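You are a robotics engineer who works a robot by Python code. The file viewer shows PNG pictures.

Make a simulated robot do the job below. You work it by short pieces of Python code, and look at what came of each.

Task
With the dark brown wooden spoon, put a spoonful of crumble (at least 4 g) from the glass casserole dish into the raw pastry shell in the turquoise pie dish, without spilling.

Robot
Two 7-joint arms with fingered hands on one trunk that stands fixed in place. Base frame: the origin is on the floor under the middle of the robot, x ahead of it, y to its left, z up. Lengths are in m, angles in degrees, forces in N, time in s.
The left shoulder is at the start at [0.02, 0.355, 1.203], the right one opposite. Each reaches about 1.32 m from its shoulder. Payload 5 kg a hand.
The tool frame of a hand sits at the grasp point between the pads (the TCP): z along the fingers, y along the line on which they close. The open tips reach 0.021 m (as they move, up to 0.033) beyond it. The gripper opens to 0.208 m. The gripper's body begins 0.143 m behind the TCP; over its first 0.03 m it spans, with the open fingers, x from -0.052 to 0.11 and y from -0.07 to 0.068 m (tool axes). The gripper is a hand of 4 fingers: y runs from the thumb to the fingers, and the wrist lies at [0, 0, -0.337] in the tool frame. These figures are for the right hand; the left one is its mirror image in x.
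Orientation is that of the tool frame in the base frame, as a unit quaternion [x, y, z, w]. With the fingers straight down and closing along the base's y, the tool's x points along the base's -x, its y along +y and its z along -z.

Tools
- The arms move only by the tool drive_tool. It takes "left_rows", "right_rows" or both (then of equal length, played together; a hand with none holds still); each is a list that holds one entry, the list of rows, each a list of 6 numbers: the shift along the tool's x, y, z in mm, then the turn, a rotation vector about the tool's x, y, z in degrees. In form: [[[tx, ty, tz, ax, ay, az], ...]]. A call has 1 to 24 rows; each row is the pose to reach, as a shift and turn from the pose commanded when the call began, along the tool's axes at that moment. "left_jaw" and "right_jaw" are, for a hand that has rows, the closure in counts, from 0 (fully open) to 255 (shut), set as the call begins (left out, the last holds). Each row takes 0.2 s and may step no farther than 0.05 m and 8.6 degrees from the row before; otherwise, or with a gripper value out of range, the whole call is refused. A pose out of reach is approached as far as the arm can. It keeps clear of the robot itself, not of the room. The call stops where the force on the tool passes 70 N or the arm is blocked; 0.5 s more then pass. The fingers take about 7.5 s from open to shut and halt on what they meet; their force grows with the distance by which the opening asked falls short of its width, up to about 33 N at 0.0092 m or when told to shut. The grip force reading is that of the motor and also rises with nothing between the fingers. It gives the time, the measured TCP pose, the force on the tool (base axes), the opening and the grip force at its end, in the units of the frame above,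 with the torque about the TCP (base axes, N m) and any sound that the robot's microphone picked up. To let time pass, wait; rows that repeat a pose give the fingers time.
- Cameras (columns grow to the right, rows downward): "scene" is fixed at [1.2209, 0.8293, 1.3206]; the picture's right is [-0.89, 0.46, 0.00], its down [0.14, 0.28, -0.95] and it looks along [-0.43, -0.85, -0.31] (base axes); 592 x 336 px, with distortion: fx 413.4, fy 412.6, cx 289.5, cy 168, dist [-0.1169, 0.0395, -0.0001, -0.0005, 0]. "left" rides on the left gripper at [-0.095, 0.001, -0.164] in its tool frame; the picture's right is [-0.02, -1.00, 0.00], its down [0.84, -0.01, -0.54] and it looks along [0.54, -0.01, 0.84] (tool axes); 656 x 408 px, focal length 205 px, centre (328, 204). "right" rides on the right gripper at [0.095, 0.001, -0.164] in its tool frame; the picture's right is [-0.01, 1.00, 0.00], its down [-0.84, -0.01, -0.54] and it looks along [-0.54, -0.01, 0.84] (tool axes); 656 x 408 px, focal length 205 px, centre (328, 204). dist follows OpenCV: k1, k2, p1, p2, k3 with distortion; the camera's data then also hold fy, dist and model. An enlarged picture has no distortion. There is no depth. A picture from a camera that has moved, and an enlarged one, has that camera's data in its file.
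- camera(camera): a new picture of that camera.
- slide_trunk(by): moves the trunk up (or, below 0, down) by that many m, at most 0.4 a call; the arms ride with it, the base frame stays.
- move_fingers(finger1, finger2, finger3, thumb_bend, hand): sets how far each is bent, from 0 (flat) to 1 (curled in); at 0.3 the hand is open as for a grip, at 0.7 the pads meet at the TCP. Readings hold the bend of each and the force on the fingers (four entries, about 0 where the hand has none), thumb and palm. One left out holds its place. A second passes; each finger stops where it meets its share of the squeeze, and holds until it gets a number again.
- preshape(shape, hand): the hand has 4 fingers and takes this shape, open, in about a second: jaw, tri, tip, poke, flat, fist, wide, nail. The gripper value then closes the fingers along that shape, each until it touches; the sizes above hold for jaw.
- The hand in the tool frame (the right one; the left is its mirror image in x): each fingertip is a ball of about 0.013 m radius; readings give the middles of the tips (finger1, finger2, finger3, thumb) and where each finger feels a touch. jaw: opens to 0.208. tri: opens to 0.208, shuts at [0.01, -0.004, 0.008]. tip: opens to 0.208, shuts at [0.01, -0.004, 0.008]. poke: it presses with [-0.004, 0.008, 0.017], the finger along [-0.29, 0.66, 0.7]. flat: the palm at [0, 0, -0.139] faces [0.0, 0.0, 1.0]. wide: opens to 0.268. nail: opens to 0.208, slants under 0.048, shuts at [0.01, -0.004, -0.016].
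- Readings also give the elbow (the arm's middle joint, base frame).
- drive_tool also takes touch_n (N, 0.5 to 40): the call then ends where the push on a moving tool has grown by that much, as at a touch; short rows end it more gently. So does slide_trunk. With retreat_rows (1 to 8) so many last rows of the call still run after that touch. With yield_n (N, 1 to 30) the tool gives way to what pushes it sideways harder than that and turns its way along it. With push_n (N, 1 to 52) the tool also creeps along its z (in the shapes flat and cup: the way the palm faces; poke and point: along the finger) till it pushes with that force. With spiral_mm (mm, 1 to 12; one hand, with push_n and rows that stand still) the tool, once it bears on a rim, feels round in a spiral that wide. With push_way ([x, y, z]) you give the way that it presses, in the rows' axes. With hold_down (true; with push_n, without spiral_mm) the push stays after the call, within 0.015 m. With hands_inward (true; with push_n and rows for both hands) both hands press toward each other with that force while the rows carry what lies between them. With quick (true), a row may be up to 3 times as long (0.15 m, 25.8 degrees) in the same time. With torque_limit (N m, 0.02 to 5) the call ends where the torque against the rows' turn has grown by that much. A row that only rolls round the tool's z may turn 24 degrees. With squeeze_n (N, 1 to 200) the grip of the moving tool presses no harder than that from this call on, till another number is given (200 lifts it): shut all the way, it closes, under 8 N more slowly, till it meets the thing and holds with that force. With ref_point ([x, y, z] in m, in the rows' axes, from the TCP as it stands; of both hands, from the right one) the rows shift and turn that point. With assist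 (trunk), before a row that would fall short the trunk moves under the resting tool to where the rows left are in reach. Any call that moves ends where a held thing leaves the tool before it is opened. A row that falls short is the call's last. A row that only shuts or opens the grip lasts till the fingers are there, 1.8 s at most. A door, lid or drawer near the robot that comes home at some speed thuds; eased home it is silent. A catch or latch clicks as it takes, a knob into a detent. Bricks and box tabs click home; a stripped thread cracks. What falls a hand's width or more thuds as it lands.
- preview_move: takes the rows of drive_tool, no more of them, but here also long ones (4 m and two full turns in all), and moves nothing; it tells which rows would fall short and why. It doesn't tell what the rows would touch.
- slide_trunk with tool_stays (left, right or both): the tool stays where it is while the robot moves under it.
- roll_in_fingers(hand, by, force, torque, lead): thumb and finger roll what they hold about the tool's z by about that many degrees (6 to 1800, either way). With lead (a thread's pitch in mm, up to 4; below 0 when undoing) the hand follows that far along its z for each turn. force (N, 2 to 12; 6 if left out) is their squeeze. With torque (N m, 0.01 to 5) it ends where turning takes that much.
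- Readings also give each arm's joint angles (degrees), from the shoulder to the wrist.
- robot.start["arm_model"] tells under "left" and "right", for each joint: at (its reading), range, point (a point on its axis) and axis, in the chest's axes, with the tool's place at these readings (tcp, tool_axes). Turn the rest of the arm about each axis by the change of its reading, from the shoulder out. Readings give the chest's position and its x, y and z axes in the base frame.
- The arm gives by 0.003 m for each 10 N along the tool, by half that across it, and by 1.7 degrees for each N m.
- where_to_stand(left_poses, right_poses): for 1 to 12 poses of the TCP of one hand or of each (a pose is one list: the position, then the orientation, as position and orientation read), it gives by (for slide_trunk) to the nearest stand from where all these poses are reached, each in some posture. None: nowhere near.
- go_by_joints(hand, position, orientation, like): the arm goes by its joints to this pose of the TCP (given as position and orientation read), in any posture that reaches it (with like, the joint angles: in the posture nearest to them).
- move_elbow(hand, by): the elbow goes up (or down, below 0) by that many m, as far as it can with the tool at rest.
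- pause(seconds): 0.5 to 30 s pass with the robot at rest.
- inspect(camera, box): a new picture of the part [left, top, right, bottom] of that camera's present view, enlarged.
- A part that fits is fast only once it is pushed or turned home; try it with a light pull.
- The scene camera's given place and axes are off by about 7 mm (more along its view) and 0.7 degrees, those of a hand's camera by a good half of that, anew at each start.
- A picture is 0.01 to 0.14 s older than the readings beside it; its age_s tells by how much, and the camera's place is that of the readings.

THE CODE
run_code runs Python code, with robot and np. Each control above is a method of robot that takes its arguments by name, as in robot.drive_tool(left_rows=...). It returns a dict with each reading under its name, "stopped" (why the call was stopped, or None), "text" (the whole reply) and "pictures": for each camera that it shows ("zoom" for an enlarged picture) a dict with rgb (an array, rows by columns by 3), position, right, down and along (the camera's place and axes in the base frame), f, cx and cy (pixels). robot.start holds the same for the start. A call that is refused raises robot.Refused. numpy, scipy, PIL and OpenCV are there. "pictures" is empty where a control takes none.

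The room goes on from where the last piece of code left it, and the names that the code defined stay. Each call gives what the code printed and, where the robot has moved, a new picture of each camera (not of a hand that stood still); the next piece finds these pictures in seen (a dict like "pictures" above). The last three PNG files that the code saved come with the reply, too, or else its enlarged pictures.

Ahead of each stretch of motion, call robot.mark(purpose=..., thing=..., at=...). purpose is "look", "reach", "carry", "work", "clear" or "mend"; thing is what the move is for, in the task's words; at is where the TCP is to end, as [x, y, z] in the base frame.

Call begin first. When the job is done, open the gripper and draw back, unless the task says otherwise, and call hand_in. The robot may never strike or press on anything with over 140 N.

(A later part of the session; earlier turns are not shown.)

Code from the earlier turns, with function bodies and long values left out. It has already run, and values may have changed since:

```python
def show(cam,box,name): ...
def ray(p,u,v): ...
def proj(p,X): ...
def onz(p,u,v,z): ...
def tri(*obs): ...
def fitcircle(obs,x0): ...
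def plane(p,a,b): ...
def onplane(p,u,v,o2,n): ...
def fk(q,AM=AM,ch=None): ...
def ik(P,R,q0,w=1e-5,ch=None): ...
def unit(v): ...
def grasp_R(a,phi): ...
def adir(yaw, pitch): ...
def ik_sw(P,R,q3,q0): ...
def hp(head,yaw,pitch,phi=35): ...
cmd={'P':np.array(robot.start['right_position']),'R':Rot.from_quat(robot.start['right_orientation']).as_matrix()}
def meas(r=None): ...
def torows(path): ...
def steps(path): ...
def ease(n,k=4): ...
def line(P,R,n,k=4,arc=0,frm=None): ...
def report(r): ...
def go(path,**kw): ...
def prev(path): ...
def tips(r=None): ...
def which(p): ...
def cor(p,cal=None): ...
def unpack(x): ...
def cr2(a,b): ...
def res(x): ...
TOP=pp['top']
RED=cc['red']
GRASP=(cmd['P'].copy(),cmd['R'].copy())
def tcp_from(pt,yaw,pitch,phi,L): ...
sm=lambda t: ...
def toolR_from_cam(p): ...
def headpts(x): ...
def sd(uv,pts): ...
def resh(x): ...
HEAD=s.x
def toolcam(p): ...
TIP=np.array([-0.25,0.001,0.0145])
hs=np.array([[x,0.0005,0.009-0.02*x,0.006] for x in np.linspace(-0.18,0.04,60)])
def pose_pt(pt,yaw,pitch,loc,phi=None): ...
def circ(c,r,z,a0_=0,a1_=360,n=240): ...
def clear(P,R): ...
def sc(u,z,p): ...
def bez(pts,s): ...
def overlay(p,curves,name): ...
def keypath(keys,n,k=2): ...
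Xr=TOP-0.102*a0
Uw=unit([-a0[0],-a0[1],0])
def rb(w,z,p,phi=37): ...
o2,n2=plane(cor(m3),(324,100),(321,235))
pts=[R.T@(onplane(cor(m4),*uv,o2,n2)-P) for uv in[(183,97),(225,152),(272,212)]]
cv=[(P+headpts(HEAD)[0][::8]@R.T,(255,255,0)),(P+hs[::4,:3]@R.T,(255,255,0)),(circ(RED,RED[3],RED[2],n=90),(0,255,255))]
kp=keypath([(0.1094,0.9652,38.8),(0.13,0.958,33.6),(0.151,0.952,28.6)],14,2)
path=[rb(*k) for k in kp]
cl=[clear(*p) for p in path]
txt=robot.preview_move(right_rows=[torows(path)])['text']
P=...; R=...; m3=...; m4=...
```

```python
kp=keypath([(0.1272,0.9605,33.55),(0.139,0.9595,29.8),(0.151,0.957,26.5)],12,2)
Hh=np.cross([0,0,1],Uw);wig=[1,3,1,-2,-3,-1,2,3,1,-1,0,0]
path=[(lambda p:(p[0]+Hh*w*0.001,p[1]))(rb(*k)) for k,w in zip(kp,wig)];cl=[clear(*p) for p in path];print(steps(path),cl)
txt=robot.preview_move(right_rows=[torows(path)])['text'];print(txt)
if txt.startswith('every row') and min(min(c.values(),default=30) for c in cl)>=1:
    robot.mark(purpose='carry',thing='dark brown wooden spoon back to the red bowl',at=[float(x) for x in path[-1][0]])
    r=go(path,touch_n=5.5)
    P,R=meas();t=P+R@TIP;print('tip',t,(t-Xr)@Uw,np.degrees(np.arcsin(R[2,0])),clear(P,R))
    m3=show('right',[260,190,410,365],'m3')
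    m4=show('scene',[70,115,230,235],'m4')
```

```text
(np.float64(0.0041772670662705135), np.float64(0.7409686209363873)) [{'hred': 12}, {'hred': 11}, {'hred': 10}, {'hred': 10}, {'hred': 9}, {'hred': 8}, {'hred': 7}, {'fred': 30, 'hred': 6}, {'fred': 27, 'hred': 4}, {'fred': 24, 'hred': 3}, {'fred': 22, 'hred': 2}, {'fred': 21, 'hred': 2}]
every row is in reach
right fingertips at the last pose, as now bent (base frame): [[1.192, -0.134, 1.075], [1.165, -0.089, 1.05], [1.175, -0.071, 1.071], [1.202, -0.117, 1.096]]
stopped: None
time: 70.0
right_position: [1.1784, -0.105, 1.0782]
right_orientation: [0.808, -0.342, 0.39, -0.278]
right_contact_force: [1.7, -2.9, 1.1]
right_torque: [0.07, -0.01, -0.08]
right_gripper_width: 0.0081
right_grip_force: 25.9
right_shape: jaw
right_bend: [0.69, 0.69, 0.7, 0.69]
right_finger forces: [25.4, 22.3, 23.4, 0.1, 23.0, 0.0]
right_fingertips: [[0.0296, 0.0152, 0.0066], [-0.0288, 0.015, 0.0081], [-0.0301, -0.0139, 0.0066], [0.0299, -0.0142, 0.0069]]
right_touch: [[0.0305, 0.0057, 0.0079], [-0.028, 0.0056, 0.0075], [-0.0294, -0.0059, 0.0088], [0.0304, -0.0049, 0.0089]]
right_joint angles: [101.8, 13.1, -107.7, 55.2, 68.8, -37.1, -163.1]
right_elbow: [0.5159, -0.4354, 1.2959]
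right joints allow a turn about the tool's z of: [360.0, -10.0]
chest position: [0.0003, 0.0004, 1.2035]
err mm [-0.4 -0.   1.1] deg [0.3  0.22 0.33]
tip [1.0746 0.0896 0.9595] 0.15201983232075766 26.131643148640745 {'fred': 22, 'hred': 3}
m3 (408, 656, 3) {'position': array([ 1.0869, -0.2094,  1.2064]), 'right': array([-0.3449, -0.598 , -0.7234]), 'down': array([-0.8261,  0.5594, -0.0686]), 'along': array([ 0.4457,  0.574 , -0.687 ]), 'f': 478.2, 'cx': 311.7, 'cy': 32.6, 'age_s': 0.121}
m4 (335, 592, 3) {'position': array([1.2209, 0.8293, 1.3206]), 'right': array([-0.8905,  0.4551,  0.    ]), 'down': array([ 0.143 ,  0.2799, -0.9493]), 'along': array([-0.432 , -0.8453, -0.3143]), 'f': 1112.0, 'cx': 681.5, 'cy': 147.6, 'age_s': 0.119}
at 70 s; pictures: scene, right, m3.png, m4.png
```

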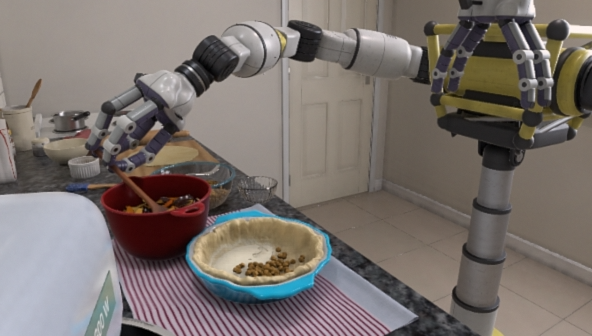

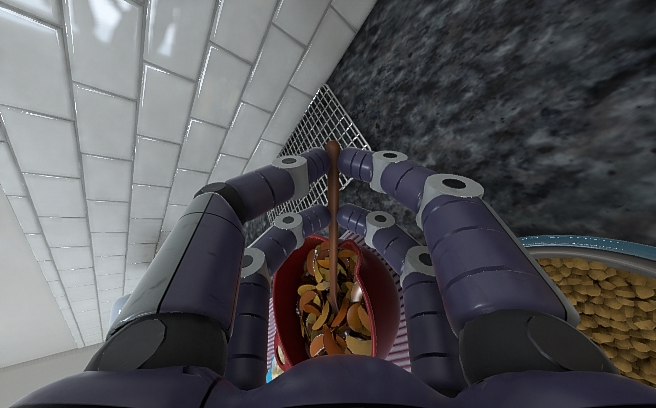

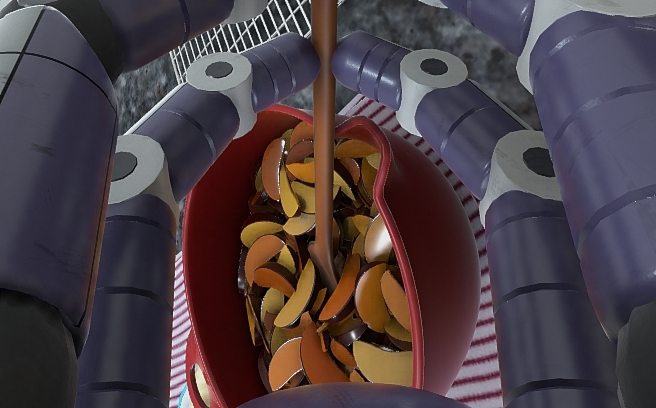

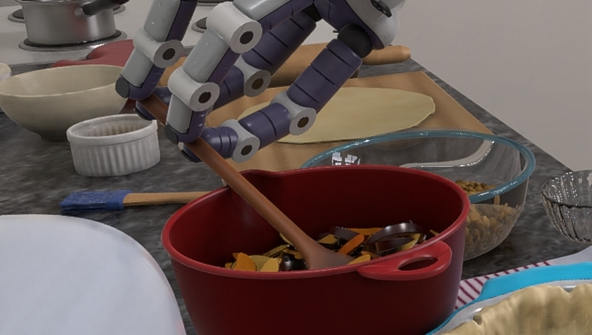

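```python
R0=cmd['R'].copy();P0=cmd['P']+R0@[0.002,0,0]+[0,0,-0.003]
Pend=P0-0.2*R0[:,2]+[0,0,0.01]
robot.mark(purpose='clear',thing='dark brown wooden spoon',at=[float(x) for x in Pend])
r=go([(P0,R0)]*6,right_jaw=205)
m3=show('right',[260,120,410,365],'m3')
m4=show('scene',[70,115,230,235],'m4')
```

```text
stopped: None
time: 71.9
right_position: [1.1794, -0.1033, 1.0754]
right_orientation: [0.809, -0.342, 0.388, -0.278]
right_contact_force: [0.4, 0.3, -0.2]
right_mean force: [0.19, -0.47, 0.41]
right_torque: [-0.03, 0.01, -0.01]
right_gripper_width: 0.0423
right_grip_force: 0.0
right_shape: jaw
right_bend: [0.62, 0.62, 0.62, 0.62]
right_finger forces: [0.1, 0.0, 0.0, 0.0, 0.1, 0.0]
right_fingertips: [[0.0293, 0.0336, 0.0076], [-0.029, 0.0336, 0.0078], [-0.0296, -0.0333, 0.0083], [0.03, -0.033, 0.008]]
right_joint angles: [101.5, 13.1, -107.6, 55.0, 69.2, -36.9, -163.6]
right_elbow: [0.5182, -0.4367, 1.2958]
right joints allow a turn about the tool's z of: [360.0, -10.0]
chest position: [0.0003, 0.0006, 1.2035]
err mm [-0.3  3.2  0.4] deg [0.34 0.45 0.43]
m3 (408, 656, 3) {'position': array([ 1.0877, -0.2098,  1.2039]), 'right': array([-0.3454, -0.5992, -0.7222]), 'down': array([-0.8276,  0.5573, -0.0666]), 'along': array([ 0.4425,  0.5748, -0.6884]), 'f': 341.6, 'cx': 316.3, 'cy': 139.9, 'age_s': 0.115}
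m4 (335, 592, 3) {'position': array([1.2209, 0.8293, 1.3206]), 'right': array([-0.8905,  0.4551,  0.    ]), 'down': array([ 0.143 ,  0.2799, -0.9493]), 'along': array([-0.432 , -0.8453, -0.3143]), 'f': 1112.0, 'cx': 681.5, 'cy': 147.6, 'age_s': 0.116}
at 72 s; pictures: scene, right, m3.png, m4.png
```

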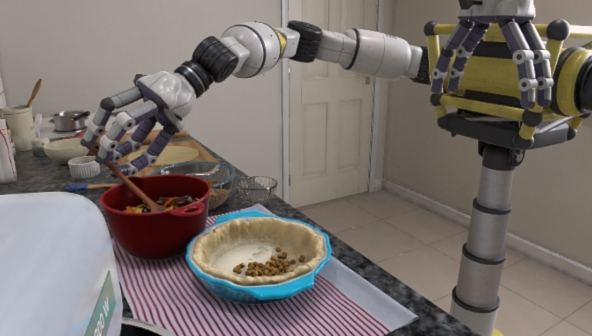

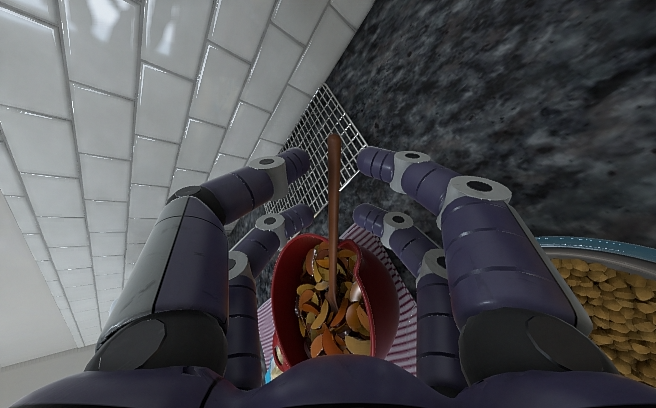

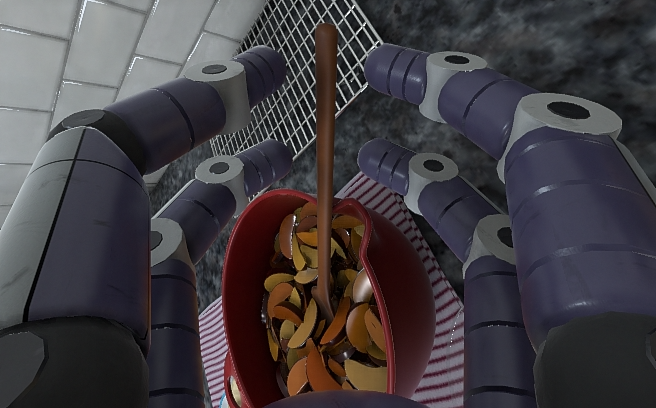

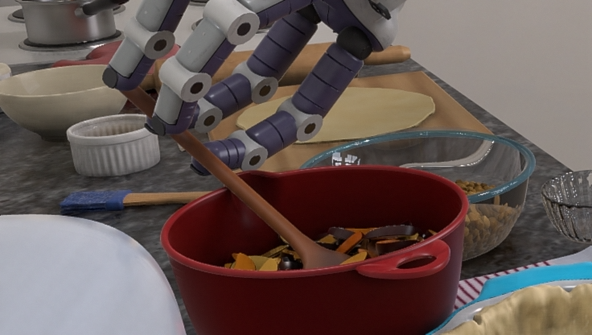

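```python
Pend=P0-0.28*R0[:,2]+[0,0,0.005]
path=line(Pend,R0,14,4);print(Pend,[clear(*p) for p in path][:3])
robot.mark(purpose='clear',thing='dark brown wooden spoon',at=[float(x) for x in Pend])
r=go(path,right_jaw=100)
p1=show('scene',[70,115,300,270],'p1')
p2=show('scene',[130,180,430,336],'p2')
p3=show('right',[230,80,430,340],'p3')
```

```text
[ 0.9489 -0.1556  1.2308] [{'fred': 22, 'hred': 2}, {'fred': 25, 'hred': 9}, {'hred': 18}]
stopped: None
time: 75.7
right_position: [0.9508, -0.1575, 1.233]
right_orientation: [0.809, -0.342, 0.389, -0.279]
right_contact_force: [0.2, 0.1, -0.1]
right_torque: [-0.01, 0.0, -0.03]
right_gripper_width: 0.1268
right_grip_force: 0.0
right_shape: jaw
right_bend: [0.46, 0.46, 0.46, 0.46]
right_finger forces: [0.0, 0.0, 0.0, 0.1, 0.0, 0.0]
right_fingertips: [[0.0282, 0.0751, 0.0089], [-0.0292, 0.0766, 0.0088], [-0.0288, -0.0755, 0.0092], [0.0299, -0.0757, 0.0094]]
right_joint angles: [120.2, 33.9, -106.5, 97.8, 64.9, -53.9, -146.3]
right_elbow: [0.4092, -0.6098, 1.4143]
right joints allow a turn about the tool's z of: [360.0, -30.0]
chest position: [0.0002, 0.0006, 1.2036]
err mm [ 1.9 -1.9  2.2] deg [0.4  0.32 0.45]
p1 (335, 592, 3) {'position': array([1.2209, 0.8293, 1.3206]), 'right': array([-0.8905,  0.4551,  0.    ]), 'down': array([ 0.143 ,  0.2799, -0.9493]), 'along': array([-0.432 , -0.8453, -0.3143]), 'f': 858.9, 'cx': 521.7, 'cy': 114.0, 'age_s': 0.128}
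p2 (335, 592, 3) {'position': array([1.2209, 0.8293, 1.3206]), 'right': array([-0.8905,  0.4551,  0.    ]), 'down': array([ 0.143 ,  0.2799, -0.9493]), 'along': array([-0.432 , -0.8453, -0.3143]), 'f': 788.6, 'cx': 314.9, 'cy': -10.6, 'age_s': 0.111}
p3 (408, 656, 3) {'position': array([ 0.8608, -0.2619,  1.3625]), 'right': array([-0.3455, -0.5982, -0.723 ]), 'down': array([-0.8282,  0.5568, -0.065 ]), 'along': array([ 0.4414,  0.5763, -0.6878]), 'f': 321.9, 'cx': 324.9, 'cy': 194.6, 'age_s': 0.1}
at 76 s; pictures: scene, right, p1.png, p2.png, p3.png
```

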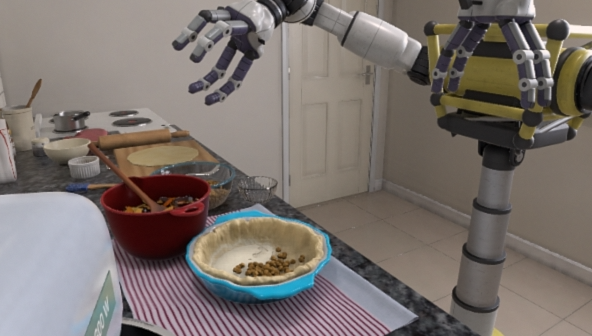

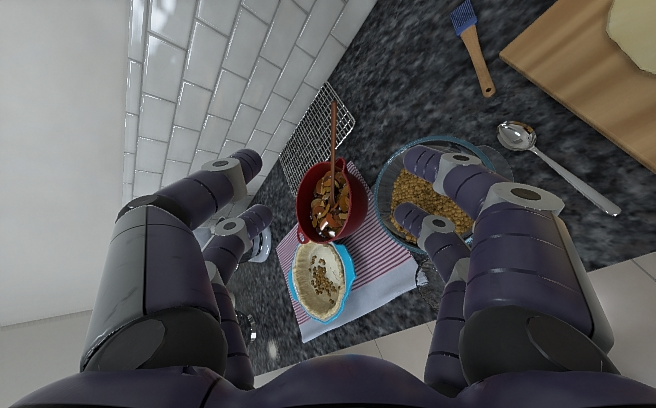

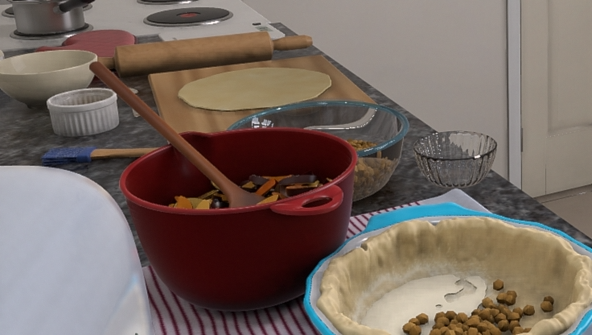

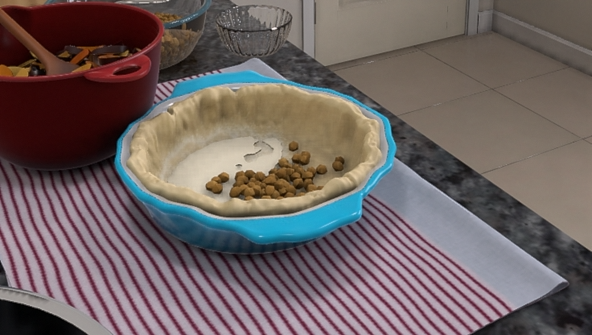

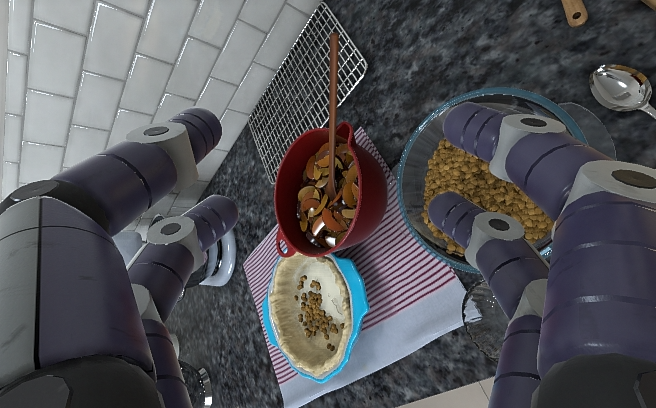

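```python
q1=show('right',[290,250,355,315],'q1')
q2=show('right',[280,150,440,340],'q2')
c=cor(q1);print('mm per px',1000*((np.array([0.96,0.25,0.93])-c['position'])@c['along'])/c['f'])
print('handle end now',tri((cor(p1),96,67),(cor(p3),334,37)),'at start',TOP)
```

```text
q1 (408, 656, 3) {'position': array([ 0.8608, -0.2618,  1.3624]), 'right': array([-0.3454, -0.5983, -0.723 ]), 'down': array([-0.8283,  0.5566, -0.065 ]), 'along': array([ 0.4413,  0.5764, -0.6877]), 'f': 1287.5, 'cx': 362.5, 'cy': -288.7, 'age_s': 0.116}
q2 (408, 656, 3) {'position': array([ 0.8608, -0.2618,  1.3624]), 'right': array([-0.3454, -0.5983, -0.723 ]), 'down': array([-0.8283,  0.5566, -0.0651]), 'along': array([ 0.4414,  0.5764, -0.6877]), 'f': 440.5, 'cx': 259.3, 'cy': 116.0, 'age_s': 0.129}
mm per px 0.4942065449849106
handle end now (array([ 1.2063, -0.1405,  1.0893]), [0.0001, 0.0001]) at start [ 1.1941 -0.1093  1.0984]
at 81 s; pictures: q1.png, q2.png
```

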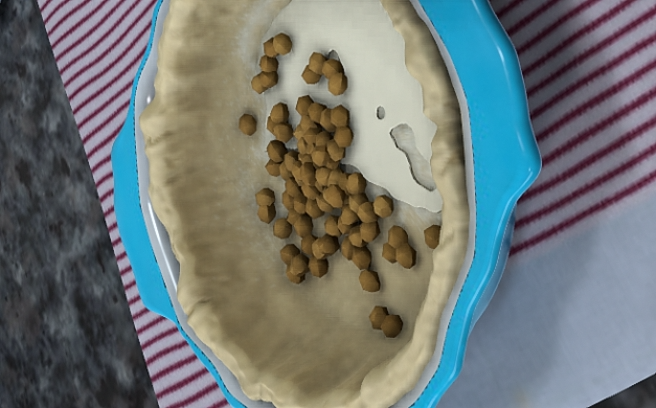

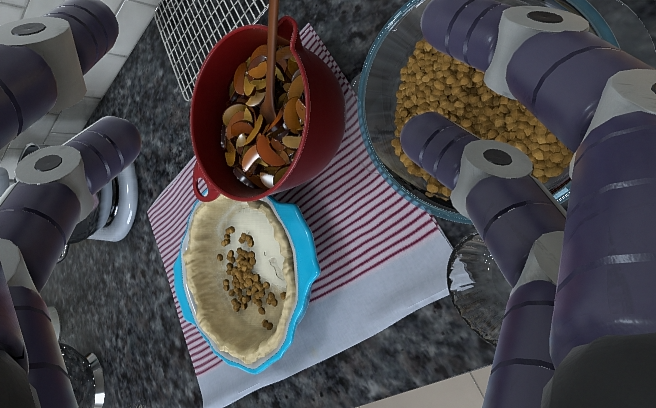

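Request:
hand_in()

```text
Handed in.
```

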